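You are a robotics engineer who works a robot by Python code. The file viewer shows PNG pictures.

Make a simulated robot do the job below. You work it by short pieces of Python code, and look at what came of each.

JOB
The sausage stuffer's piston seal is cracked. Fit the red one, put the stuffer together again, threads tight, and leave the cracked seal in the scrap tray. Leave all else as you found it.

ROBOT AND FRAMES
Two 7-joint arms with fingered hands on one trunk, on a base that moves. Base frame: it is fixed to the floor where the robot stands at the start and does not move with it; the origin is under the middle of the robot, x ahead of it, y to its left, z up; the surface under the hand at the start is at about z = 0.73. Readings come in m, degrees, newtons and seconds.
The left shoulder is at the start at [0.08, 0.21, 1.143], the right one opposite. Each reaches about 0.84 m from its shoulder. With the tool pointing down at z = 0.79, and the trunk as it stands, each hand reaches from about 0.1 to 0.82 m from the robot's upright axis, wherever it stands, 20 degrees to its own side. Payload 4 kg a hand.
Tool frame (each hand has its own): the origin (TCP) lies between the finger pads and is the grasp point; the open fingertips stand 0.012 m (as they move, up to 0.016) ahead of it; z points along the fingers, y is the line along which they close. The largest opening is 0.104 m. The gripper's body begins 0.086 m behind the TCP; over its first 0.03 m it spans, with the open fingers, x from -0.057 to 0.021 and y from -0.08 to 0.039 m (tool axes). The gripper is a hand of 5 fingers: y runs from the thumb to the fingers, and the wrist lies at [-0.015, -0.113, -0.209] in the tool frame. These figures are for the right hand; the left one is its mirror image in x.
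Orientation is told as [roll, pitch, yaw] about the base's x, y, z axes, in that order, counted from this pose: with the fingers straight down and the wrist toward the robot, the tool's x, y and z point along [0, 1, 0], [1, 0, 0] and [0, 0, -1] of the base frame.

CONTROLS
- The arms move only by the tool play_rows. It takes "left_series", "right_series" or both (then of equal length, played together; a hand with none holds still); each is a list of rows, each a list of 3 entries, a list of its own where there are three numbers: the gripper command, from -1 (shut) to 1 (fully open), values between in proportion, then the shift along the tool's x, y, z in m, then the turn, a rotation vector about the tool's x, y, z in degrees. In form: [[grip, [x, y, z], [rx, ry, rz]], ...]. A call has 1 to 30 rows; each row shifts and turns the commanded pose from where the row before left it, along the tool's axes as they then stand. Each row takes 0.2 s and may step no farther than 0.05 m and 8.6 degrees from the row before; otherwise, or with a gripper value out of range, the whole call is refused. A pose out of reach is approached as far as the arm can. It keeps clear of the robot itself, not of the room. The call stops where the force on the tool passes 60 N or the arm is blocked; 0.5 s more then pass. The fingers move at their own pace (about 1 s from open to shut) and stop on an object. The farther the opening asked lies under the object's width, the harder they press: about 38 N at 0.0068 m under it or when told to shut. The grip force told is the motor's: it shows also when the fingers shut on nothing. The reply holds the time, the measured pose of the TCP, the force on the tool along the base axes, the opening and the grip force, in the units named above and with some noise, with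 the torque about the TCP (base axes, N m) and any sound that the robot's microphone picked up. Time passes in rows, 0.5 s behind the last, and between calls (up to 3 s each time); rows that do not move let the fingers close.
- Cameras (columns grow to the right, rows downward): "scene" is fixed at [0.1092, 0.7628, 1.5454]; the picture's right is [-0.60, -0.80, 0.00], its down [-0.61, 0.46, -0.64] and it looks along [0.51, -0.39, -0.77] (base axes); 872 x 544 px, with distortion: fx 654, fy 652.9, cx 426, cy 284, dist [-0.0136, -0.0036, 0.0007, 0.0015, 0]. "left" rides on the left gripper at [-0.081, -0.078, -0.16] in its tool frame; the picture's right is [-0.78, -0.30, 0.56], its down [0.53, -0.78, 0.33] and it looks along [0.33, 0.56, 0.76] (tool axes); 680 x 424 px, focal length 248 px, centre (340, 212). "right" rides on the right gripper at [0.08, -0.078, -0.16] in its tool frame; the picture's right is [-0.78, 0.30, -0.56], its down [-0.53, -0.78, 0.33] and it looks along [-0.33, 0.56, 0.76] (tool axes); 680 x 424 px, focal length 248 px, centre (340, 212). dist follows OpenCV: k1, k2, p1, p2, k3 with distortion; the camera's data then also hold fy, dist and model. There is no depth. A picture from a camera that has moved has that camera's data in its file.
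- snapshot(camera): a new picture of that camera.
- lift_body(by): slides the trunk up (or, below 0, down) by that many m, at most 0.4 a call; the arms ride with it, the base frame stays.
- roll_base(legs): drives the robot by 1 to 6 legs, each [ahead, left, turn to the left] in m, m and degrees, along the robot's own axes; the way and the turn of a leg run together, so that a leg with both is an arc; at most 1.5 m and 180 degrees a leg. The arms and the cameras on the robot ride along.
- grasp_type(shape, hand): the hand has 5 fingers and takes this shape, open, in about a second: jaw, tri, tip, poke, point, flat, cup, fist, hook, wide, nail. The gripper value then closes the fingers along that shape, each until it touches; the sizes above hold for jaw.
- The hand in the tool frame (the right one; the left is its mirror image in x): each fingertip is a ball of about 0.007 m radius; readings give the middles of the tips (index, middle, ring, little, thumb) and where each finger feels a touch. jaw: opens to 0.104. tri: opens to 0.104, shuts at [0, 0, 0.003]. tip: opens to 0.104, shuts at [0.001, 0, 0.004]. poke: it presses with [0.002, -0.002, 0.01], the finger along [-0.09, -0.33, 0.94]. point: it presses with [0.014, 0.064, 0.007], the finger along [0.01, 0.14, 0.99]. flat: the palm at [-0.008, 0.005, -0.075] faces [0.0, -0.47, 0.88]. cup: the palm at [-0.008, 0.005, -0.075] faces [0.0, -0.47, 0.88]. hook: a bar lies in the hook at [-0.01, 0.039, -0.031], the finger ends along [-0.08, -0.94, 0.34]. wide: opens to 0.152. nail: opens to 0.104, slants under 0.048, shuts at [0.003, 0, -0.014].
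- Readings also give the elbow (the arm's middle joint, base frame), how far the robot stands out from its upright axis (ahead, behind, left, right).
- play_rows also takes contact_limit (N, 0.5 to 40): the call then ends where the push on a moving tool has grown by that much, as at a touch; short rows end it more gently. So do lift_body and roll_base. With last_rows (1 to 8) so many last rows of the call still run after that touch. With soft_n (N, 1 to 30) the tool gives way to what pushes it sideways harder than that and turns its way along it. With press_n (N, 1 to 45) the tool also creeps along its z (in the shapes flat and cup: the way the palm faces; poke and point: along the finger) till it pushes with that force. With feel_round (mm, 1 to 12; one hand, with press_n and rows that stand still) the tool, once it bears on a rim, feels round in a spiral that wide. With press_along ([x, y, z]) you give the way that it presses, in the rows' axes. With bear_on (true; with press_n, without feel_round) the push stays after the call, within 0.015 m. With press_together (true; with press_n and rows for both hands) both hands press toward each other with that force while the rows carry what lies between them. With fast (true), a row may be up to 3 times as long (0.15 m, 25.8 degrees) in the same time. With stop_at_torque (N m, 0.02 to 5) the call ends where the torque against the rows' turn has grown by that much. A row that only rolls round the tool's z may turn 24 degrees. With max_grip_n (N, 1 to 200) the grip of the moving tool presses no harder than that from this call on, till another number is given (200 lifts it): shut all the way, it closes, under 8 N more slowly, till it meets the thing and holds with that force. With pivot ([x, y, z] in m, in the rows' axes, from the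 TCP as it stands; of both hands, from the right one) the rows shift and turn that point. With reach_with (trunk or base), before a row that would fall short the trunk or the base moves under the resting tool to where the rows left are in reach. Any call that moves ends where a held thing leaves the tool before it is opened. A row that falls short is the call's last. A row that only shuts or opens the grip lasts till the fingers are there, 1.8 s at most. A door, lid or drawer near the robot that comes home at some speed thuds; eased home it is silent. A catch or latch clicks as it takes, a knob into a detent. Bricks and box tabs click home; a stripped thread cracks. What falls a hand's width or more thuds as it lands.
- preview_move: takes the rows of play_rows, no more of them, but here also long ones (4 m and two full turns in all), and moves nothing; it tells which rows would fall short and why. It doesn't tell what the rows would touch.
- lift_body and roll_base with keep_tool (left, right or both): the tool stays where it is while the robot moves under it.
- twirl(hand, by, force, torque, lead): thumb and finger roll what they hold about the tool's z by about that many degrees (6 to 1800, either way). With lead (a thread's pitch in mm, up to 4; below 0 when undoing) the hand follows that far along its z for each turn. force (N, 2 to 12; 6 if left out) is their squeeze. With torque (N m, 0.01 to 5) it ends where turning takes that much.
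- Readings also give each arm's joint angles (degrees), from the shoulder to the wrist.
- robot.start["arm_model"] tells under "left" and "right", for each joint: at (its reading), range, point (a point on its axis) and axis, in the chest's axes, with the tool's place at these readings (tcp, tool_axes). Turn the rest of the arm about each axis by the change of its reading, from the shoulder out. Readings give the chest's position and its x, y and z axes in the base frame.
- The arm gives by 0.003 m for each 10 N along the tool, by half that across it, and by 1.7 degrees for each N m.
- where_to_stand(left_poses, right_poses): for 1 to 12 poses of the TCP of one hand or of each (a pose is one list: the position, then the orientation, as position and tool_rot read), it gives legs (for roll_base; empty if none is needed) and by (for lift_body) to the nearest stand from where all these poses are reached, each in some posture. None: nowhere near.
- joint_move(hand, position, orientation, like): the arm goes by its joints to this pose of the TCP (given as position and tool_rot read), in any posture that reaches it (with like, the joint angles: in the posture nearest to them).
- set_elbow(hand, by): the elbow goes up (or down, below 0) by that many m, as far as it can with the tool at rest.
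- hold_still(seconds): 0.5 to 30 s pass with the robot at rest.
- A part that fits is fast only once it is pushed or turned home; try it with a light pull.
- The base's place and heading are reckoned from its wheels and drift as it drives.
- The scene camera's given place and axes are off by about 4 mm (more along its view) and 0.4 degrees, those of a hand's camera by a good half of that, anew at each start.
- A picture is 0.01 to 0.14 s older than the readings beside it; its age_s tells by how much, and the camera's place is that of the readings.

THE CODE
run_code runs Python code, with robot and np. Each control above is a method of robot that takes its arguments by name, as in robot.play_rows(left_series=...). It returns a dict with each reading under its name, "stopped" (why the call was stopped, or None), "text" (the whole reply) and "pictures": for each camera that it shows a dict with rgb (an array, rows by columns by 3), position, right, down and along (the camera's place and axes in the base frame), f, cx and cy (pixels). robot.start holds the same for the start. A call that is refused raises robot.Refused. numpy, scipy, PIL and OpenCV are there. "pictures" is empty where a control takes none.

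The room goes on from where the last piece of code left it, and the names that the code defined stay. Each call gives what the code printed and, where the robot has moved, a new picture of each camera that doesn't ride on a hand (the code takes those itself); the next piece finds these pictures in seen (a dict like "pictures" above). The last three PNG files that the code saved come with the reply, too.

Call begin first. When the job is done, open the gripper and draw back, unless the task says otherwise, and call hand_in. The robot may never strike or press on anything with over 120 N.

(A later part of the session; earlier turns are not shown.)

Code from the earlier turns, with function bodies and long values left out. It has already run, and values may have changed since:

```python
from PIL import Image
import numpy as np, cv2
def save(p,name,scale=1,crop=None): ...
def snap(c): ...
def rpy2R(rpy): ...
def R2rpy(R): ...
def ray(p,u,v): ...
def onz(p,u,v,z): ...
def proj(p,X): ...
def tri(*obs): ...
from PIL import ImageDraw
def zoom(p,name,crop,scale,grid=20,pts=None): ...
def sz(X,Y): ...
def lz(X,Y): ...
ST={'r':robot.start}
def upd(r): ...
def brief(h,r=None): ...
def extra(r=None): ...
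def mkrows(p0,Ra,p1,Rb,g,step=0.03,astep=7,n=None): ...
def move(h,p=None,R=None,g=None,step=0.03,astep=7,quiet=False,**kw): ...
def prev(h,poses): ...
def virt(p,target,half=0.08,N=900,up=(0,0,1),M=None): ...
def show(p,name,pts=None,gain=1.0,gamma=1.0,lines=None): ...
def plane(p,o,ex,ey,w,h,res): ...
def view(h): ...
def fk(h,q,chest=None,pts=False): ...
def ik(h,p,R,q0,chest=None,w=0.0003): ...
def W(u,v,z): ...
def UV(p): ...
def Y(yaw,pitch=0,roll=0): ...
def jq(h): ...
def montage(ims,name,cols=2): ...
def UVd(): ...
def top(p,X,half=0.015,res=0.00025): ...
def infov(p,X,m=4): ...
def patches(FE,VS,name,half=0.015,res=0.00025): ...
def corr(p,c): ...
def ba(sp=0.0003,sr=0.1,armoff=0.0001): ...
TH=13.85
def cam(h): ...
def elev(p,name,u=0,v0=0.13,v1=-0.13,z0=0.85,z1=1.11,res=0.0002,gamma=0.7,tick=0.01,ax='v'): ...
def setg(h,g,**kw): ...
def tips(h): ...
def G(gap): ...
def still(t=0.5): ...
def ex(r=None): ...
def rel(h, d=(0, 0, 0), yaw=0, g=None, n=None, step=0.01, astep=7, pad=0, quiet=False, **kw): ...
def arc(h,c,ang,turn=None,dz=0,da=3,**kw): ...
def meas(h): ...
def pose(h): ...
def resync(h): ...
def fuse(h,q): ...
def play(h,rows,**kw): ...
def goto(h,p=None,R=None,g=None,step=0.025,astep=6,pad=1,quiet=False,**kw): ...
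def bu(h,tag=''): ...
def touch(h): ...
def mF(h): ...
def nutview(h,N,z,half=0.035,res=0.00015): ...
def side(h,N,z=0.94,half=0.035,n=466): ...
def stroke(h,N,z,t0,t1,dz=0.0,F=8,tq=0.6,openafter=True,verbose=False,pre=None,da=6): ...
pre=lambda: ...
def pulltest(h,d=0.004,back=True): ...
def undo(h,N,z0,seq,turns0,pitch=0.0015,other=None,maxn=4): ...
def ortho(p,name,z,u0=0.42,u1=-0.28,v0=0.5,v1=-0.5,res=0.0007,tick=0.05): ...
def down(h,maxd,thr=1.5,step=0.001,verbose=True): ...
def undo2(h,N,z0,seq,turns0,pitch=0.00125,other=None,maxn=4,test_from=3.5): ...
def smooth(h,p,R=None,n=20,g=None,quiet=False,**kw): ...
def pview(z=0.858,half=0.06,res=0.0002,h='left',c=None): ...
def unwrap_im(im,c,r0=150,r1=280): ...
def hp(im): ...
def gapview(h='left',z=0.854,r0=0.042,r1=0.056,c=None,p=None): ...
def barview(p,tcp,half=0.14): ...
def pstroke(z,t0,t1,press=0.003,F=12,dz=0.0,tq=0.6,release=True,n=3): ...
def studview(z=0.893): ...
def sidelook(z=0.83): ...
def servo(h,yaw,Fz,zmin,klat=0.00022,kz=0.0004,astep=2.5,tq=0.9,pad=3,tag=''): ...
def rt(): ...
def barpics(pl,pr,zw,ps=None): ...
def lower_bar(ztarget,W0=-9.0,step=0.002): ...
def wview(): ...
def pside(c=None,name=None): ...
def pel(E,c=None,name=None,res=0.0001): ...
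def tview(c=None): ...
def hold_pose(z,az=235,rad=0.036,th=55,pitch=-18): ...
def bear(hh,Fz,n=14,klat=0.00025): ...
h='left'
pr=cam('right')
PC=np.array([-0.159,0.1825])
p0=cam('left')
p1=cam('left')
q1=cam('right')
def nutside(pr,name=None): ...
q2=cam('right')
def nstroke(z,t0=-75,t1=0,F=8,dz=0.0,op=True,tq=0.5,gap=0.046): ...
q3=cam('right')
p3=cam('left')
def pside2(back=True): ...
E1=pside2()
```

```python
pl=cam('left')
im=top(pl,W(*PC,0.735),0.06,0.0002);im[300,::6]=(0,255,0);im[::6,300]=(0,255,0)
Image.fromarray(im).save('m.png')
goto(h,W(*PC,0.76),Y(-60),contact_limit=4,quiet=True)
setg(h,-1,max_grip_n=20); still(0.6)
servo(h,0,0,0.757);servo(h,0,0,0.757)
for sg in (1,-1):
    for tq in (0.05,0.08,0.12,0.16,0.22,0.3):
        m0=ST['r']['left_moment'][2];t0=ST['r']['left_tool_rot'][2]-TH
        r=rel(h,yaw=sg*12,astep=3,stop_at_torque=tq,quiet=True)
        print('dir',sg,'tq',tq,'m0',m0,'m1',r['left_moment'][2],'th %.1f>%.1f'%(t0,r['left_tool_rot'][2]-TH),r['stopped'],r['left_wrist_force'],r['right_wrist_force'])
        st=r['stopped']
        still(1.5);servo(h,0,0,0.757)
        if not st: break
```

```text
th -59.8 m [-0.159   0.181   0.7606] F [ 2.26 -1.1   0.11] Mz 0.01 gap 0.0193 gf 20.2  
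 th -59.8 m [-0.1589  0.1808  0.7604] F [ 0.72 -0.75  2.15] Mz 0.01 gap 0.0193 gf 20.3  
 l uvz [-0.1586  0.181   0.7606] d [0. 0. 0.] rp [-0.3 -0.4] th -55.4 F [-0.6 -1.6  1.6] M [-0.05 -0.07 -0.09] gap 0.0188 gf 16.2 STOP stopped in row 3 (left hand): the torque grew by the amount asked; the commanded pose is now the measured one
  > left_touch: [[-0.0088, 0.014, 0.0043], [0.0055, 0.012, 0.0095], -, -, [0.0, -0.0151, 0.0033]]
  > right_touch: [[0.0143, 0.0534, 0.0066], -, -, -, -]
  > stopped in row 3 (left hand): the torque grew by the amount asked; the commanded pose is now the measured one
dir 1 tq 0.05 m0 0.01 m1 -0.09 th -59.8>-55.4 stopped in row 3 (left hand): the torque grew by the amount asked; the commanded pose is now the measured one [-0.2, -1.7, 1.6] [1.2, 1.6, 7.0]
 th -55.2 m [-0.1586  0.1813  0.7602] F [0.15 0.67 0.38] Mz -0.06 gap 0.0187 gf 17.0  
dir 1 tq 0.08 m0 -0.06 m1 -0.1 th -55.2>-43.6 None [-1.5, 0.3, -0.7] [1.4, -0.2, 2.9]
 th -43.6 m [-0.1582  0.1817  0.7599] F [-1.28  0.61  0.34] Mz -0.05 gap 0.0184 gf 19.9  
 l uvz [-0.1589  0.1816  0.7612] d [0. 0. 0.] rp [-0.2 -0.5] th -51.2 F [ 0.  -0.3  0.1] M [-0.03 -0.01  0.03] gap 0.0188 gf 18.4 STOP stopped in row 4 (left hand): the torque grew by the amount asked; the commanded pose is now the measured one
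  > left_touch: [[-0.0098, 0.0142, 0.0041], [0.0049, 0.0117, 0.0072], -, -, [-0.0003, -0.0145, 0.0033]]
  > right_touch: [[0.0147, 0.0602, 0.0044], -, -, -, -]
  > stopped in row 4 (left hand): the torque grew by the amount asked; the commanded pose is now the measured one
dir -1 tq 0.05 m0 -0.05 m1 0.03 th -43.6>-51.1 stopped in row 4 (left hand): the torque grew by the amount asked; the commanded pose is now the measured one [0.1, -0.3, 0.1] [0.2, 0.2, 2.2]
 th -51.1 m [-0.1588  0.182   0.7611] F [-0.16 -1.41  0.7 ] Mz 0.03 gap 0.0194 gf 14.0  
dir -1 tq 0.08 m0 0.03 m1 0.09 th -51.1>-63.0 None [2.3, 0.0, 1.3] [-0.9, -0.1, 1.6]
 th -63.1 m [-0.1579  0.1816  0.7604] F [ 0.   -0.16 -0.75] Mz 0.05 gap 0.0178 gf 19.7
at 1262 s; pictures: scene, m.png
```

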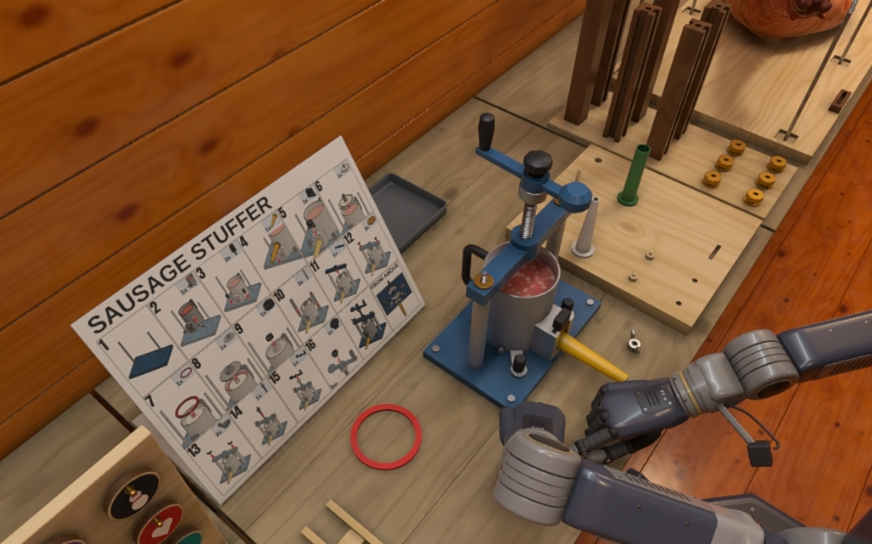

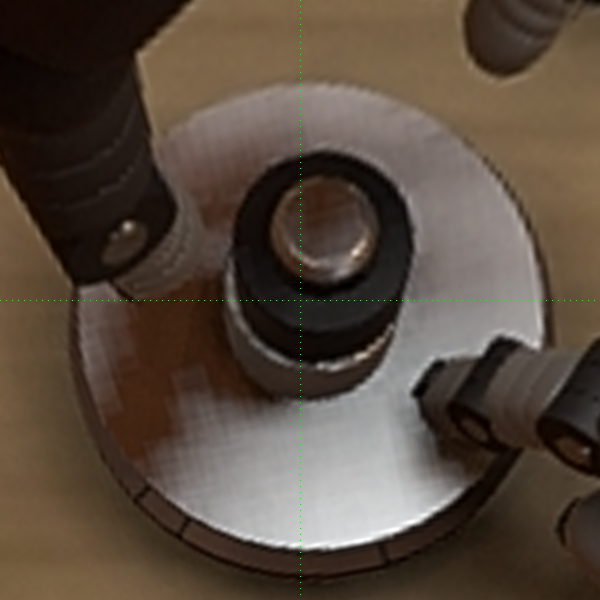

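```python
resync('right');still(0.6)
bear('right',17)
still(0.6);print(mF('left'))
servo(h,0,0,0.757)
for i in range(4):
    rel(h,(0,0,0.001),n=1,pad=4,quiet=True);print(UV(meas(h)[0]),mF(h),ST['r']['right_wrist_force'],touch(h))
    if mF(h)[2]<-6:break
q=cam('right')
montage([nutside(q3),nutside(q)],'m.png',2)
zoom(E1,'z.png',(420,270,670,360),7,grid=0) if False else save(E1,'z.png',7,(420,260,670,355))
```

```text
[-0.2071  0.1015  0.7185] [-0.32 -0.27  2.68] [0.0126, 0.0628, -0.0005] 
   [-0.2073  0.1019  0.7184] [-0.19 -0.84  4.32] [0.0137, 0.0626, -0.0007] 
   [-0.2066  0.1029  0.7173] [-0.76 -0.39  6.41] [0.0137, 0.0628, -0.0005] 
   [-0.2065  0.1032  0.717 ] [-1.41 -1.66  8.26] [0.0137, 0.0628, -0.0005] 
   [-0.2076  0.1024  0.7146] [-1.13 -1.37  9.87] [0.0139, 0.0635, -0.0009] 
   [-0.2079  0.1024  0.7142] [-0.85 -1.48 11.13] [0.014, 0.0637, 0.0001] 
   [-0.2078  0.1022  0.7146] [-0.54 -0.11 12.32] [0.014, 0.0637, -0.0015] 
   [-0.2068  0.102   0.7141] [-1.03 -0.95 15.6 ] [0.0141, 0.0635, 0.0004] 
   [-0.2063  0.1035  0.7149] [-0.39  0.5  16.77] [0.0139, 0.0622, 0.0001] 
[ 0.66  0.47 -2.78]
 th -63.0 m [-0.1583  0.1815  0.7606] F [ 0.95  0.5  -2.86] Mz 0.04 gap 0.0183 gf 20.4  
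[-0.1583  0.1815  0.7606] [ 0.35  0.84 -2.89] [0.4, 0.3, 16.0] [[-0.0091, 0.0137, 0.0041], [0.0059, 0.0099, 0.0057], None, None, [-0.0001, -0.0154, 0.0023]]
[-0.1581  0.1819  0.7615] [ 0.38 -0.83 -5.  ] [-0.4, 0.1, 16.7] [[-0.0084, 0.0139, 0.0039], [0.0055, 0.01, 0.0058], None, None, [0.0006, -0.0142, 0.0018]]
[-0.1582  0.1816  0.7619] [ 0.99  0.84 -7.  ] [0.5, 0.4, 16.7] [[-0.0078, 0.0142, 0.0041], [0.0062, 0.0099, 0.0063], None, None, [-0.0001, -0.0146, 0.0024]]
at 1279 s; pictures: scene, m.png, z.png
```

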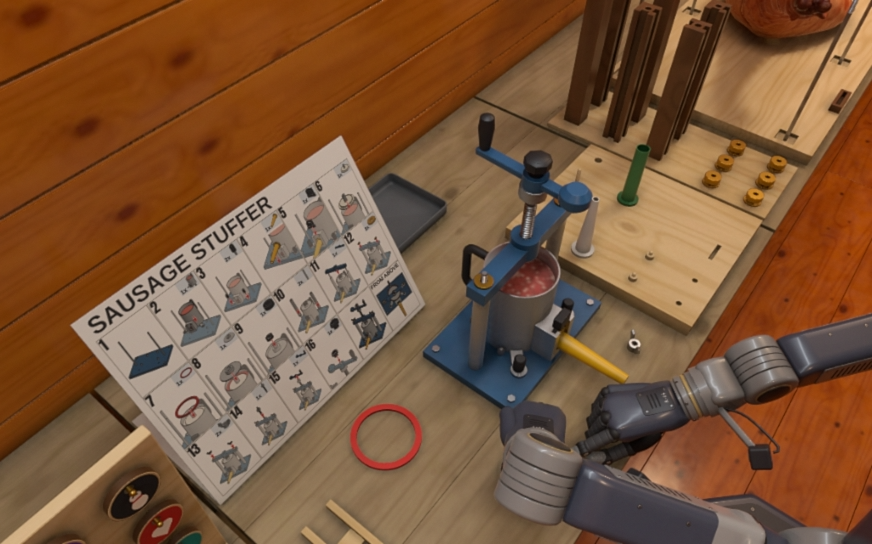

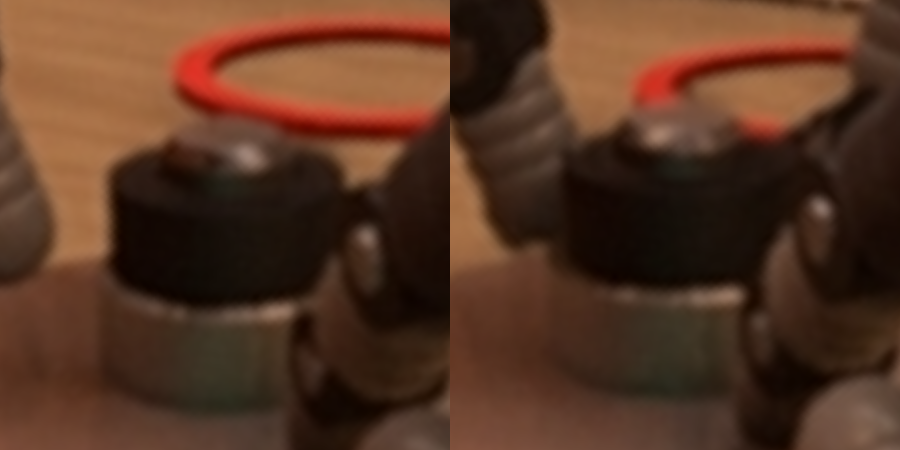

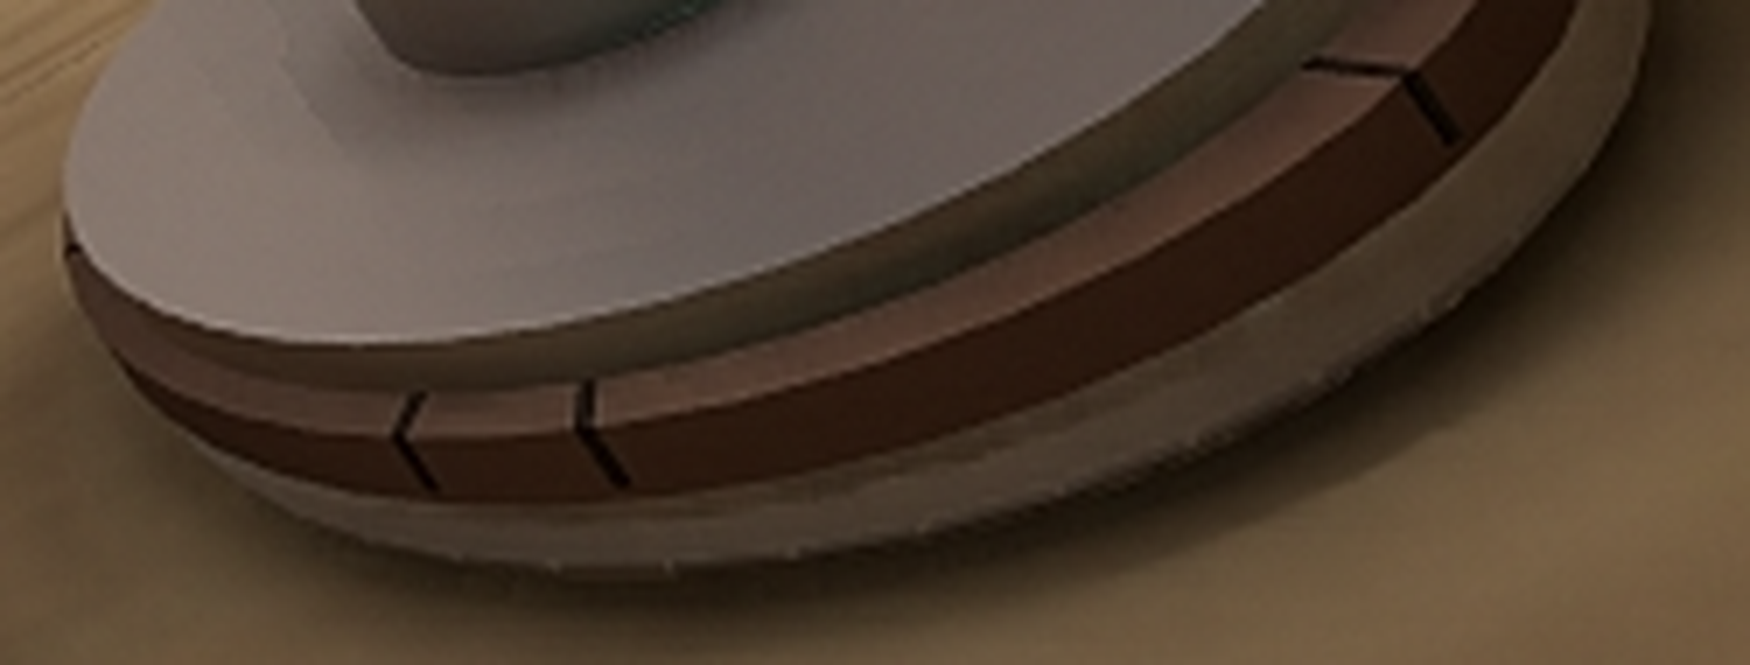

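```python
def tqtest(sg,n=8,step=4,Fz=0):
    M=[];FL=[];FR=[]
    for i in range(n):
        F=mF(h)
        d=np.array([0.00022*F[0] if abs(F[0])>0.6 else 0,0.00022*F[1] if abs(F[1])>0.6 else 0,np.clip(0.0004*(F[2]-Fz),-0.002,0.002)])
        r=rel(h,tuple(d),yaw=sg*step,astep=4,pad=2,quiet=True)
        M.append(r['left_moment'][2]);FL.append(mF(h));FR.append(r['right_wrist_force'])
        if r['stopped']:break
    print('dir',sg,'M',M,'mean %.3f'%np.mean(M[2:]),'FL',np.mean(FL[2:],0).round(2),'FR',np.mean(FR[2:],0).round(2),'th %.0f'%(r['left_tool_rot'][2]-TH),'gap',r['left_finger_gap'])
servo(h,0,0,0.757);servo(h,0,0,0.757);servo(h,0,0,0.757)
tqtest(1);tqtest(-1)
still(0.6);bear('right',30);still(0.6)
servo(h,0,0,0.757);servo(h,0,0,0.757)
tqtest(1,n=10)
p1=cam('left');save(p1,'l.png',2)
```

```text
th -63.1 m [-0.1577  0.1816  0.7615] F [-0.83 -0.61 -4.42] Mz 0.0 gap 0.0183 gf 19.9  
 th -63.0 m [-0.1574  0.1821  0.7596] F [ 1.54 -0.24  0.06] Mz 0.02 gap 0.0191 gf 16.2  
 th -63.1 m [-0.1574  0.1816  0.7601] F [ 0.86 -0.54  1.31] Mz 0.04 gap 0.019 gf 19.8  
dir 1 M [-0.07, -0.09, -0.12, -0.1, -0.08, -0.09, -0.06, -0.09] mean -0.090 FL [-0.58  1.66 -0.24] FR [ 0.68  0.77 16.35] th -32 gap 0.018
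dir -1 M [-0.01, 0.09, 0.08, 0.09, 0.14, 0.16, 0.2, 0.18] mean 0.142 FL [ 1.14 -0.78  0.22] FR [-0.45 -0.7  16.47] th -63 gap 0.018
   [-0.206   0.1016  0.7142] [-1.68 -0.72 18.2 ] [0.0137, 0.0629, 0.0005] 
   [-0.2077  0.102   0.7128] [-1.34 -1.32 19.88] [0.0137, 0.0629, 0.0005] 
   [-0.208   0.1023  0.7124] [-1.5  -0.71 21.39] [0.0139, 0.0631, -0.0009] 
   [-0.208   0.102   0.7121] [-1.88 -1.11 22.61] [0.0134, 0.0644, -0.0009] 
   [-0.2067  0.1019  0.7118] [-1.57 -0.56 24.9 ] [0.0134, 0.0644, -0.0009] 
   [-0.2067  0.1021  0.7114] [-1.9  -0.53 25.95] [0.0134, 0.0644, -0.0009] 
   [-0.2083  0.1022  0.7112] [-1.16 -0.1  27.5 ] [0.0134, 0.0644, -0.0009] 
   [-0.2088  0.1026  0.7109] [-0.72 -0.83 28.66] [0.0134, 0.0644, -0.0009] 
   [-0.2075  0.1016  0.7105] [-0.61 -0.68 30.27] [0.0134, 0.0644, -0.0009] 
 th -62.8 m [-0.1562  0.1839  0.7596] F [ 2.85  0.03 -0.12] Mz 0.09 gap 0.0181 gf 20.3  
 th -62.9 m [-0.1561  0.1838  0.7596] F [ 2.36  1.07 -0.33] Mz 0.08 gap 0.0181 gf 19.3  
dir 1 M [-0.03, -0.07, -0.07, -0.08, -0.11, -0.14, -0.05, -0.1, -0.02, -0.07] mean -0.080 FL [-1.89  1.02  0.07] FR [-0.02 -0.57 29.19] th -23 gap 0.0189
at 1319 s; pictures: scene, l.png
```

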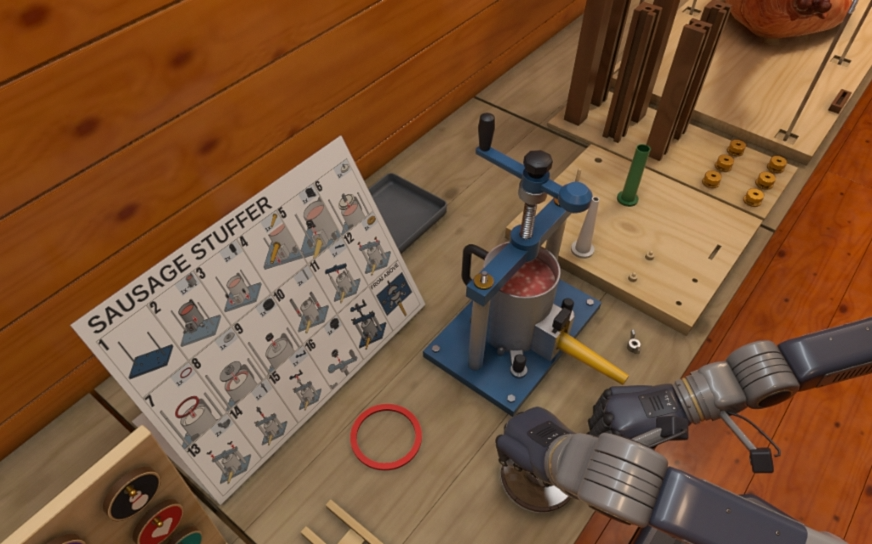

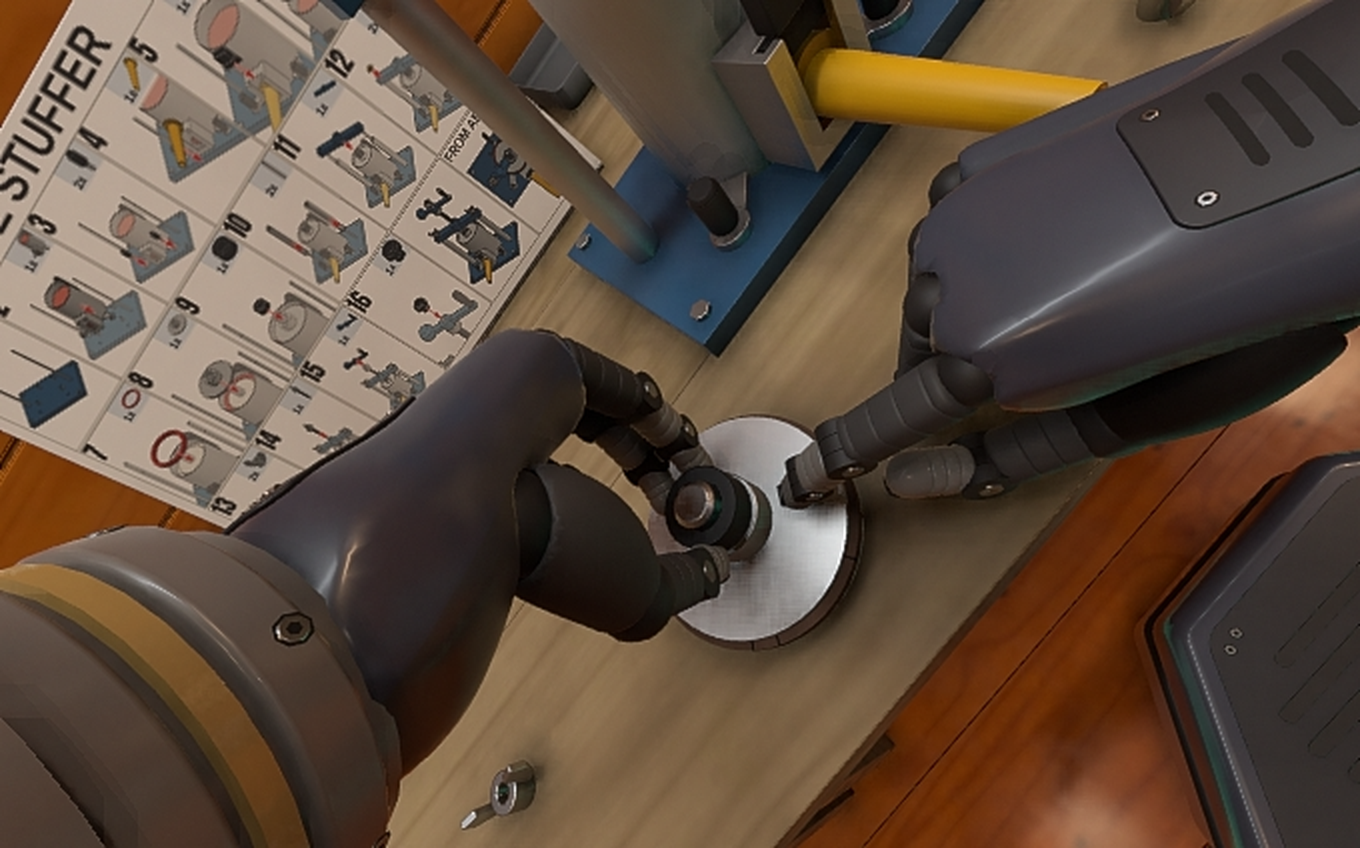

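```python
def sstroke(c,z,t0=-76,t1=-4,F=12,n=4,Fz=0,op=True,gap=0.05,verbose=False,tq=None):
    goto(h,W(*c,z),Y(t0),g=G(gap),astep=8.5,quiet=True,pad=1)
    setg(h,-1,max_grip_n=F);g0=ST['r'][h+'_finger_gap'];r=rel(h,(0,0,0),n=1,pad=2,quiet=True)
    M=[];Fs=[];P=[]
    for i in range(n):
        f=mF(h)
        d=np.array([0.00022*f[0] if abs(f[0])>0.6 else 0,0.00022*f[1] if abs(f[1])>0.6 else 0,np.clip(0.0003*(f[2]-Fz),-0.001,0.001)])
        kw={'stop_at_torque':tq} if tq else {}
        r=rel(h,tuple(d),yaw=(t1-t0)/n,astep=6,pad=2,quiet=True,**kw)
        M.append(r[h+'_moment'][2]);P.append(UV(meas(h)[0]))
        snd=[l for l in r['text'].split('\n') if 'sound' in l or 'heard' in l]
        if snd: print(snd)
        if r['stopped']:break
        Fs.append(mF(h))
    print('g0 %.4f gap %.4f'%(g0,r[h+'_finger_gap']),'M',M,'F',np.round(Fs[-1],1) if Fs else None,'P',P[0],P[-1],'R',r['right_wrist_force'],r['stopped'] or '')
    if verbose: print(np.round(Fs,1),touch(h))
    if op and not r['stopped']: setg(h,G(gap))
    return r
setg(h,G(0.05))
goto(h,W(-0.1575,0.1825,0.7605),Y(-50),quiet=True,astep=8);qa=cam('right')
for i in range(5):
    r=sstroke((-0.1575,0.1825),0.7605)
    if r['stopped']:break
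goto(h,W(-0.1575,0.1825,0.7605),Y(-50),quiet=True,astep=8);qb=cam('right');pb=cam('left')
montage([nutside(qa),nutside(qb),top(pb,W(*PC,0.735),0.06,0.00027)],'m.png',3)
```

```text
g0 0.0223 gap 0.0143 M [-0.06, -0.06, -0.11, 0.01] F [-1.   7.4 -0.1] P [-0.1591  0.1816  0.7605] [-0.1579  0.1881  0.7615] R [1.3, -6.2, 28.4] 
g0 0.0244 gap 0.0175 M [-0.08, -0.02, -0.09, 0.06] F [-2.5  8.2  0.2] P [-0.1567  0.1832  0.7603] [-0.1599  0.1879  0.7599] R [1.9, -4.2, 29.2] 
g0 0.0294 gap 0.0149 M [-0.02, -0.02, -0.04, 0.02] F [-4.1  6.2 -0.1] P [-0.157   0.1829  0.7611] [-0.1592  0.1883  0.7611] R [2.8, -4.5, 29.4] 
g0 0.0263 gap 0.0187 M [-0.09, -0.02, -0.06, 0.03] F [-4.1  6.6  0.5] P [-0.1578  0.1806  0.7606] [-0.1599  0.1864  0.7601] R [3.6, -3.6, 29.5] 
g0 0.0292 gap 0.0236 M [-0.03, -0.1, -0.03, -0.05] F [-4.4  6.4 -0. ] P [-0.1571  0.1836  0.7604] [-0.1601  0.186   0.7609] R [4.1, -2.8, 29.7]
at 1389 s; pictures: scene, m.png
```

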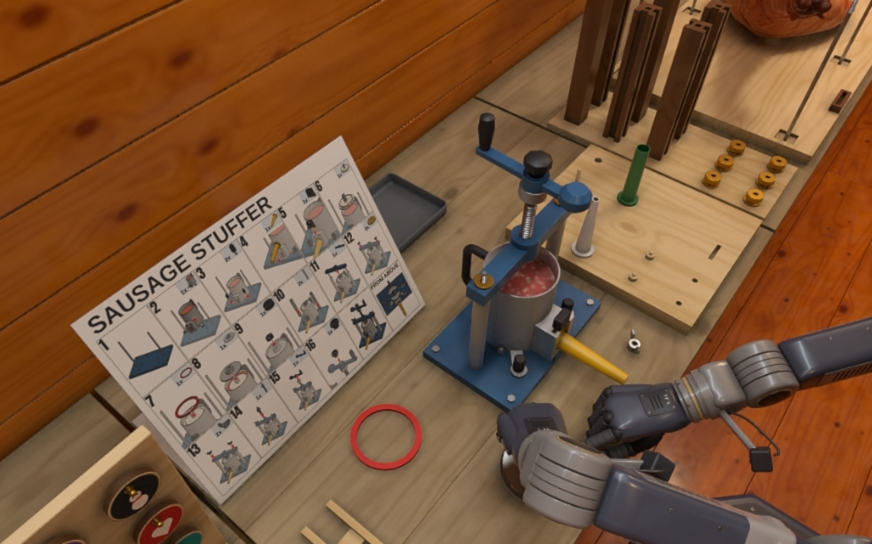

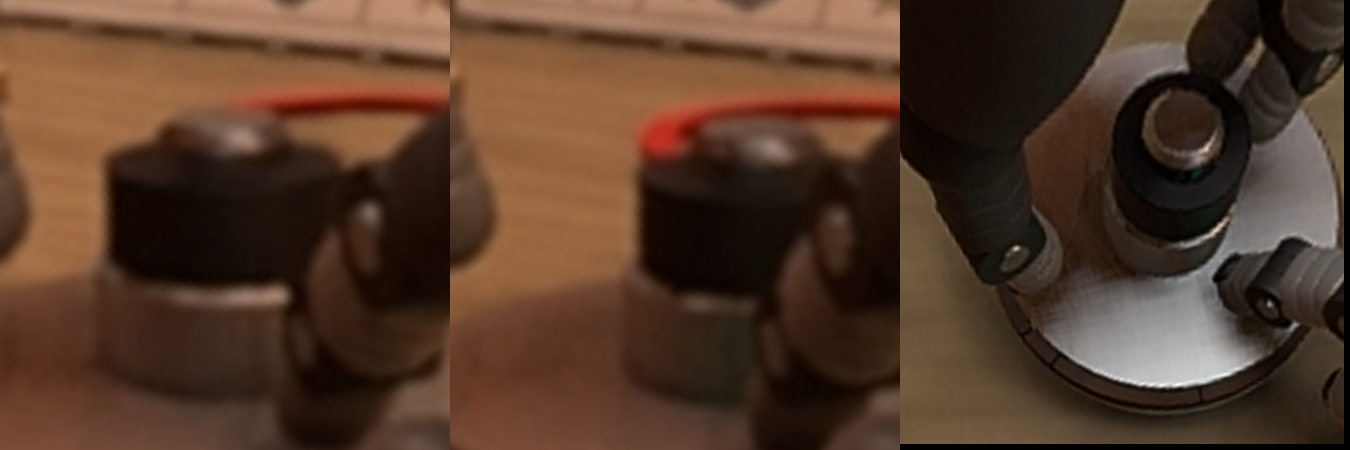

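```python
goto(h,W(-0.1575,0.1825,0.80),Y(-50),quiet=True)
rel('right',(0,0,0.03),step=0.005,quiet=True)
def pcentre(c,z=0.735,r0=0.046,pic=None):
    a=cam('left') if pic is None else pic
    im=top(a,W(*c,z),0.06,0.0002);im2=im.copy();im2[300,::6]=(0,255,0);im2[::6,300]=(0,255,0)
    for t in np.radians(np.arange(0,360,3)): im2[int(300+r0/0.0002*np.sin(t)),int(300+r0/0.0002*np.cos(t))]=(255,0,255)
    return im2
goto(h,W(-0.10,0.25,0.87),Y(-50),quiet=True)
a=cam('left')
montage([pcentre(PC,pic=a),pcentre(PC,0.731,0.049,pic=a)],'m.png',2);save(a,'l.png',2)
```

```text
at 1394 s; pictures: scene, m.png, l.png
```

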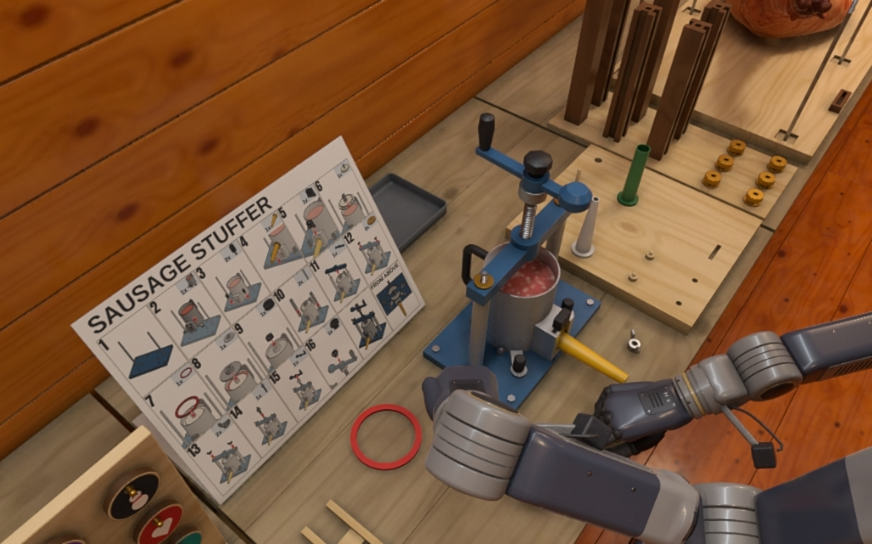

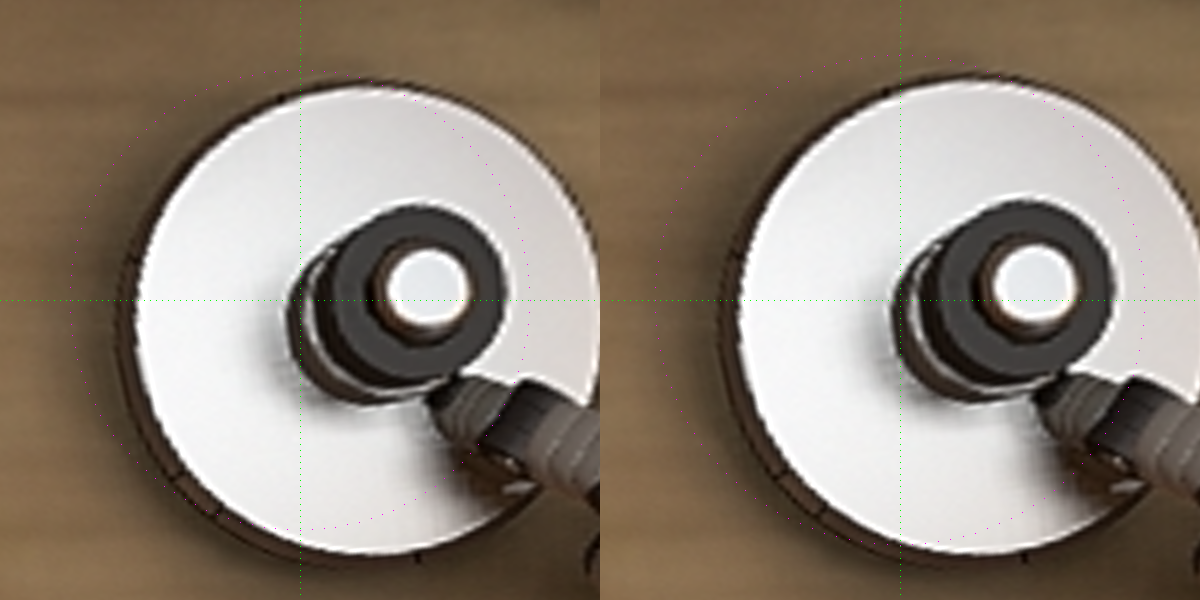

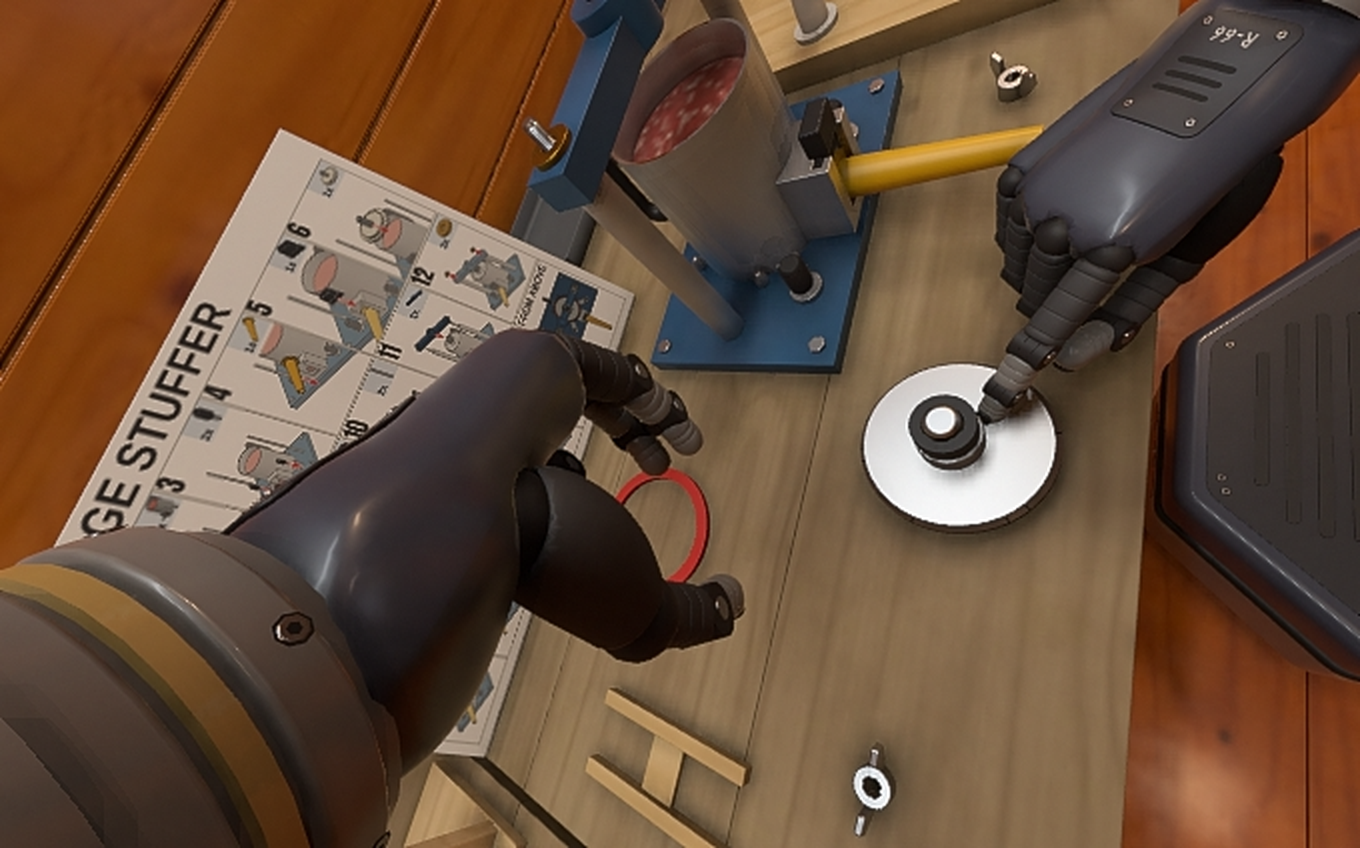

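```python
PC=np.array([-0.1640,0.1670])
rel('right',(-0.015,-0.02,0.02),quiet=True)
def unroll(p,c,z=0.731,r0=0.040,r1=0.056,az0=60,az1=260,res=0.0002):
    az=np.radians(np.arange(az0,az1,0.2));rr=np.arange(r0,r1,res/1.5)
    A,Rr=np.meshgrid(az,rr);U_,V_=UVd()
    X=W(c[0],c[1],z)+(Rr*np.cos(A))[...,None]*U_+(Rr*np.sin(A))[...,None]*V_
    uv=proj(p,X.reshape(-1,3)).reshape(A.shape+(2,)).astype(np.float32)
    im=cv2.remap(p['rgb'],uv[...,0],uv[...,1],cv2.INTER_CUBIC)
    im=Image.fromarray((255*(im/255.)**0.6).astype(np.uint8));d=ImageDraw.Draw(im)
    for a in range(az0,az1,10): d.text(((a-az0)/0.2,0),'|%d'%a,fill=(0,255,0))
    return np.array(im)
goto(h,W(*PC,0.80),Y(-70),quiet=True)
goto(h,W(*PC,0.76),Y(-70),quiet=True,contact_limit=4)
setg(h,-1,max_grip_n=15);still(0.6)
def dump(tag=''):
    r=ST['r'];print(tag,'th %.1f'%(r[h+'_tool_rot'][2]-TH),UV(meas(h)[0]),'F',mF(h) if h+'_mean force' in r else '','Mz',r[h+'_moment'][2],'gf',r[h+'_gripper_force'],'tips',[np.round(np.array(r[h+'_fingertips'][i])*1000,0).tolist() for i in (0,1,4)],'touch',[None if t is None else np.round(np.array(t)*1000,0).tolist() for t in np.array(touch(h) or [None]*5,dtype=object)[[0,1,4]]])
dump()
ims=[unroll(cam('left'),PC)]
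for i in range(4):
    rel(h,yaw=12,astep=4,pad=2,quiet=True);dump()
    ims.append(unroll(cam('left'),PC))
montage(ims,'m.png',1)
```

```text
th -70.0 [-0.1656  0.1665  0.7596] F [-0.    0.54 -0.05] Mz 0.01 gf 10.2 tips [[-9.0, 13.0, 4.0], [8.0, 17.0, 4.0], [-1.0, -21.0, 3.0]] touch [[-7.0, 9.0, 3.0], [8.0, 11.0, 4.0], [1.0, -17.0, 3.0]]
 th -58.1 [-0.1644  0.1653  0.7598] F [ 0.2   0.13 -0.06] Mz 0.01 gf 10.2 tips [[-9.0, 13.0, 4.0], [8.0, 17.0, 4.0], [0.0, -21.0, 3.0]] touch [[-8.0, 9.0, 4.0], [7.0, 12.0, 4.0], [1.0, -17.0, 3.0]]
 th -46.2 [-0.1641  0.1658  0.7598] F [ 0.03 -0.21  0.37] Mz 0.01 gf 10.4 tips [[-9.0, 13.0, 4.0], [9.0, 17.0, 4.0], [-1.0, -22.0, 4.0]] touch [[-7.0, 9.0, 4.0], [8.0, 12.0, 4.0], [-0.0, -16.0, 3.0]]
 th -34.2 [-0.1662  0.1653  0.7601] F [0.4  0.16 0.4 ] Mz 0.0 gf 10.1 tips [[-9.0, 13.0, 4.0], [9.0, 17.0, 4.0], [-1.0, -22.0, 3.0]] touch [[-7.0, 9.0, 4.0], [8.0, 11.0, 5.0], [1.0, -18.0, 3.0]]
 th -22.4 [-0.1665  0.1654  0.7602] F [-0.24  0.11 -0.23] Mz -0.02 gf 10.4 tips [[-9.0, 13.0, 4.0], [9.0, 17.0, 4.0], [-1.0, -22.0, 3.0]] touch [[-7.0, 9.0, 4.0], [8.0, 12.0, 4.0], [1.0, -17.0, 3.0]]
at 1406 s; pictures: scene, m.png
```

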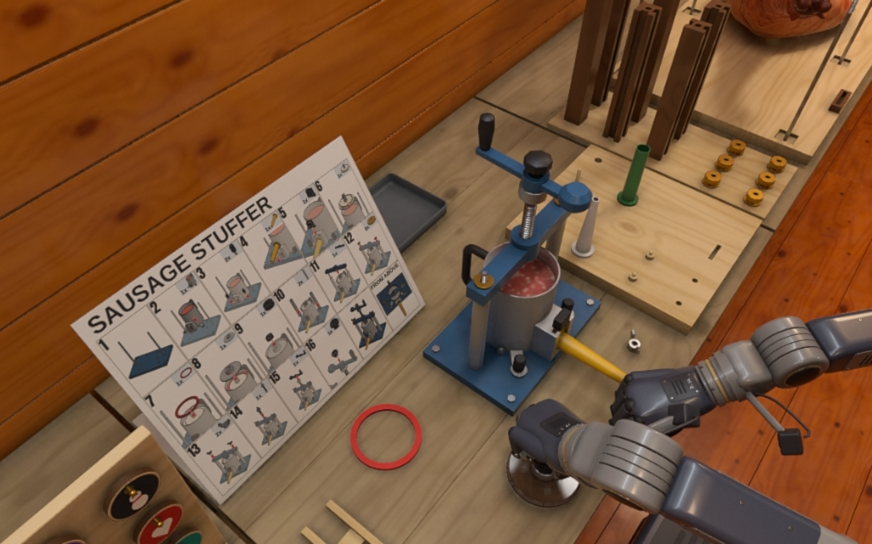

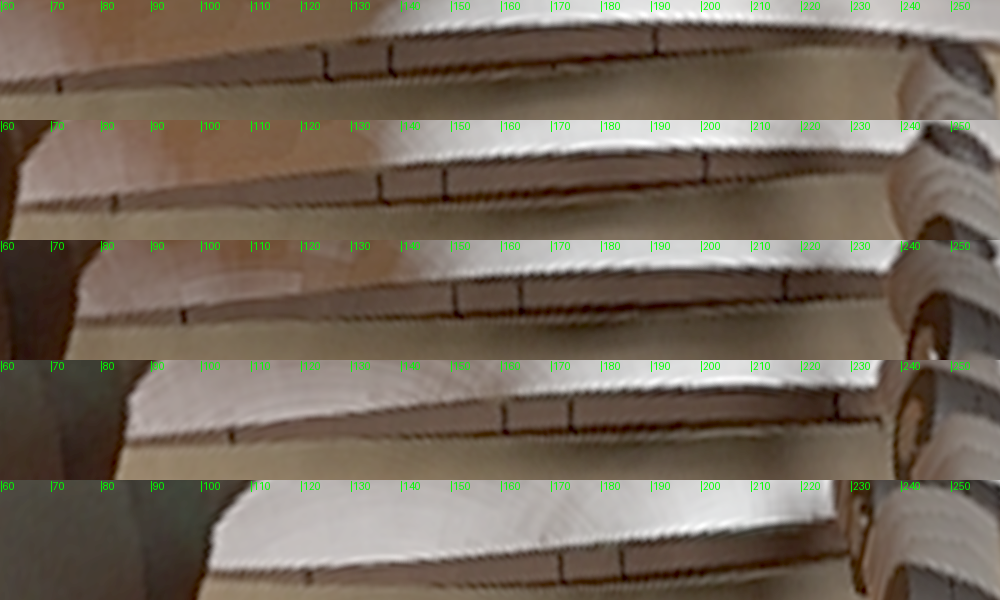

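```python
rel(h,yaw=-55,astep=6,pad=2,quiet=True);dump()
setg(h,-1,max_grip_n=25);still(0.6)
for i in range(6):
    f=mF(h)
    if abs(f[2]-12)<1:break
    rel(h,(0,0,float(np.clip(0.0004*(f[2]-12),-0.002,0.002))),n=1,pad=3,quiet=True)
dump('pressed')
ims=[unroll(cam('left'),PC)]
for i in range(5):
    rel(h,yaw=12,astep=4,pad=2,quiet=True);dump()
    ims.append(unroll(cam('left'),PC))
montage(ims,'m.png',1)
```

```text
th -77.0 [-0.1661  0.1653  0.7602] F [-0.29 -0.05  0.58] Mz 0.0 gf 10.4 tips [[-9.0, 13.0, 4.0], [9.0, 17.0, 4.0], [-1.0, -22.0, 3.0]] touch [[-7.0, 9.0, 3.0], [8.0, 12.0, 4.0], [1.0, -17.0, 3.0]]
pressed th -77.0 [-0.1652  0.1658  0.7605] F [-1.01 -0.18 11.47] Mz 0.05 gf 24.7 tips [[-8.0, 12.0, 4.0], [8.0, 16.0, 3.0], [-1.0, -21.0, 3.0]] touch [[-6.0, 10.0, 4.0], [7.0, 12.0, 5.0], [1.0, -16.0, 3.0]]
 th -65.1 [-0.163   0.1667  0.7584] F [-1.68 -0.33  8.99] Mz -0.06 gf 25.3 tips [[-10.0, 11.0, 5.0], [9.0, 17.0, 4.0], [1.0, -21.0, 3.0]] touch [[-7.0, 9.0, 5.0], [6.0, 13.0, 4.0], [2.0, -16.0, 4.0]]
 th -53.4 [-0.1631  0.1646  0.7589] F [0.6  0.48 8.77] Mz -0.12 gf 25.6 tips [[-10.0, 11.0, 5.0], [9.0, 17.0, 4.0], [0.0, -20.0, 2.0]] touch [[-7.0, 8.0, 3.0], [6.0, 13.0, 4.0], [1.0, -16.0, 3.0]]
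 th -41.4 [-0.1631  0.1646  0.7591] F [-0.21  0.44  8.27] Mz -0.13 gf 24.7 tips [[-10.0, 12.0, 4.0], [8.0, 15.0, 3.0], [-2.0, -21.0, 3.0]] touch [[-8.0, 8.0, 4.0], [6.0, 13.0, 10.0], [-1.0, -16.0, 3.0]]
 th -29.1 [-0.163   0.1645  0.7591] F [-0.95 -0.47  7.66] Mz -0.1 gf 25.0 tips [[-9.0, 12.0, 4.0], [8.0, 15.0, 3.0], [-2.0, -21.0, 3.0]] touch [[-7.0, 8.0, 4.0], [7.0, 12.0, 10.0], [-1.0, -17.0, 3.0]]
 th -17.4 [-0.1631  0.1649  0.7592] F [ 0.42 -0.69  7.27] Mz -0.12 gf 24.6 tips [[-9.0, 12.0, 4.0], [8.0, 15.0, 3.0], [-2.0, -21.0, 3.0]] touch [[-7.0, 8.0, 5.0], [8.0, 13.0, 10.0], [-1.0, -16.0, 3.0]]
at 1419 s; pictures: scene, m.png
```

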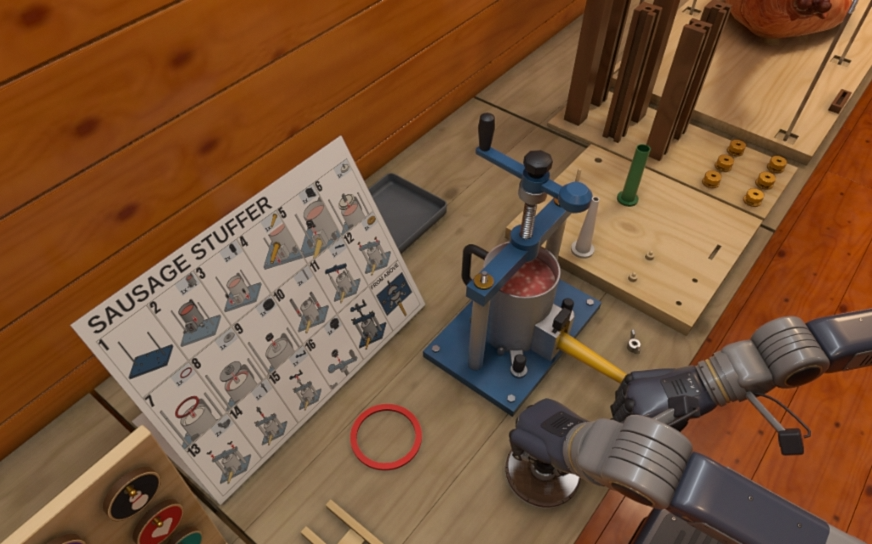

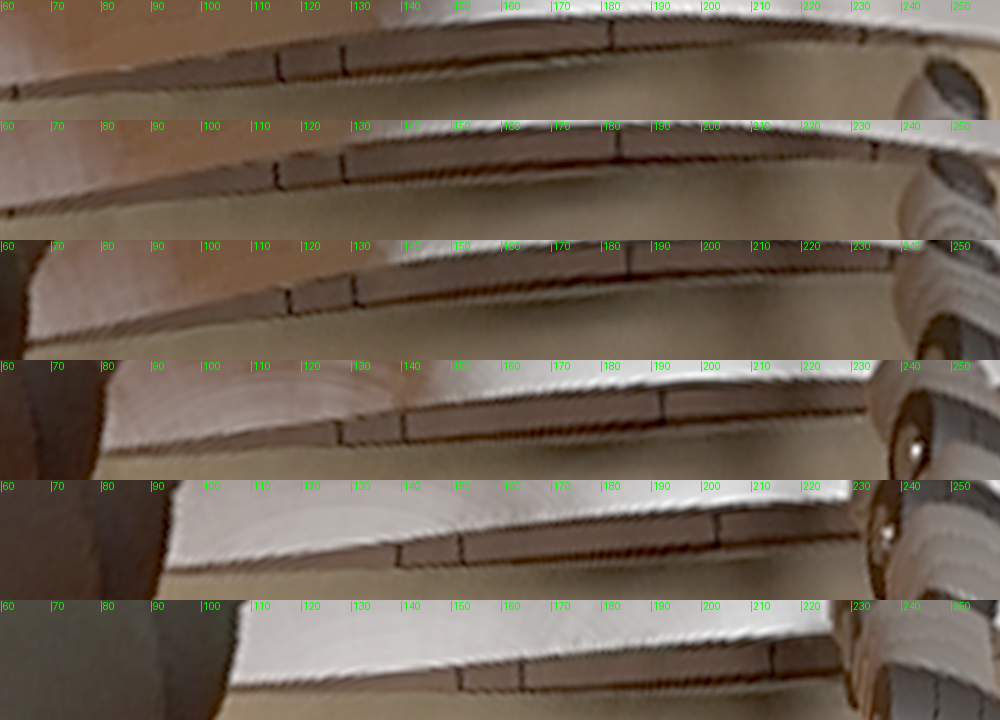

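```python
rel(h,(0,0,0.003),n=2,pad=2,quiet=True);dump()
setg(h,G(0.055))
PC=np.array([-0.1645,0.1655])
E2=pside2()
for k,v in list(globals().items()):
    if isinstance(v,dict) and 'rgb' in v and 'position' in v:
        q=UV(np.array(v['position']))
        if q[2]<0.84: print(k,q)
def pel2(E,c,res=0.00007): return elev(E,None,u=c[0],v0=c[1]+0.03,v1=c[1]-0.03,z0=0.725,z1=0.778,res=res,tick=0.005)
montage([pel2(E1,(-0.159,0.178)),pel2(E2,(-0.1645,0.162))],'m.png',2)
```

```text
th -17.4 [-0.1635  0.165   0.7594] F [ 0.09 -0.89  2.81] Mz -0.02 gf 25.2 tips [[-9.0, 12.0, 4.0], [8.0, 15.0, 3.0], [-2.0, -22.0, 4.0]] touch [[-8.0, 9.0, 3.0], [8.0, 13.0, 10.0], [-1.0, -16.0, 3.0]]
q [-0.3526  0.0565  0.8321]
E1 [-0.3081  0.2185  0.8046]
E2 [-0.314   0.2021  0.8052]
P1 [-0.3024  0.1491  0.8052]
P2 [-0.3026  0.1499  0.8054]
q3 [-0.3521  0.0594  0.8394]
qa [-0.3574  0.0524  0.8206]
qb [-0.3564  0.0513  0.8209]
at 1430 s; pictures: scene, m.png
```

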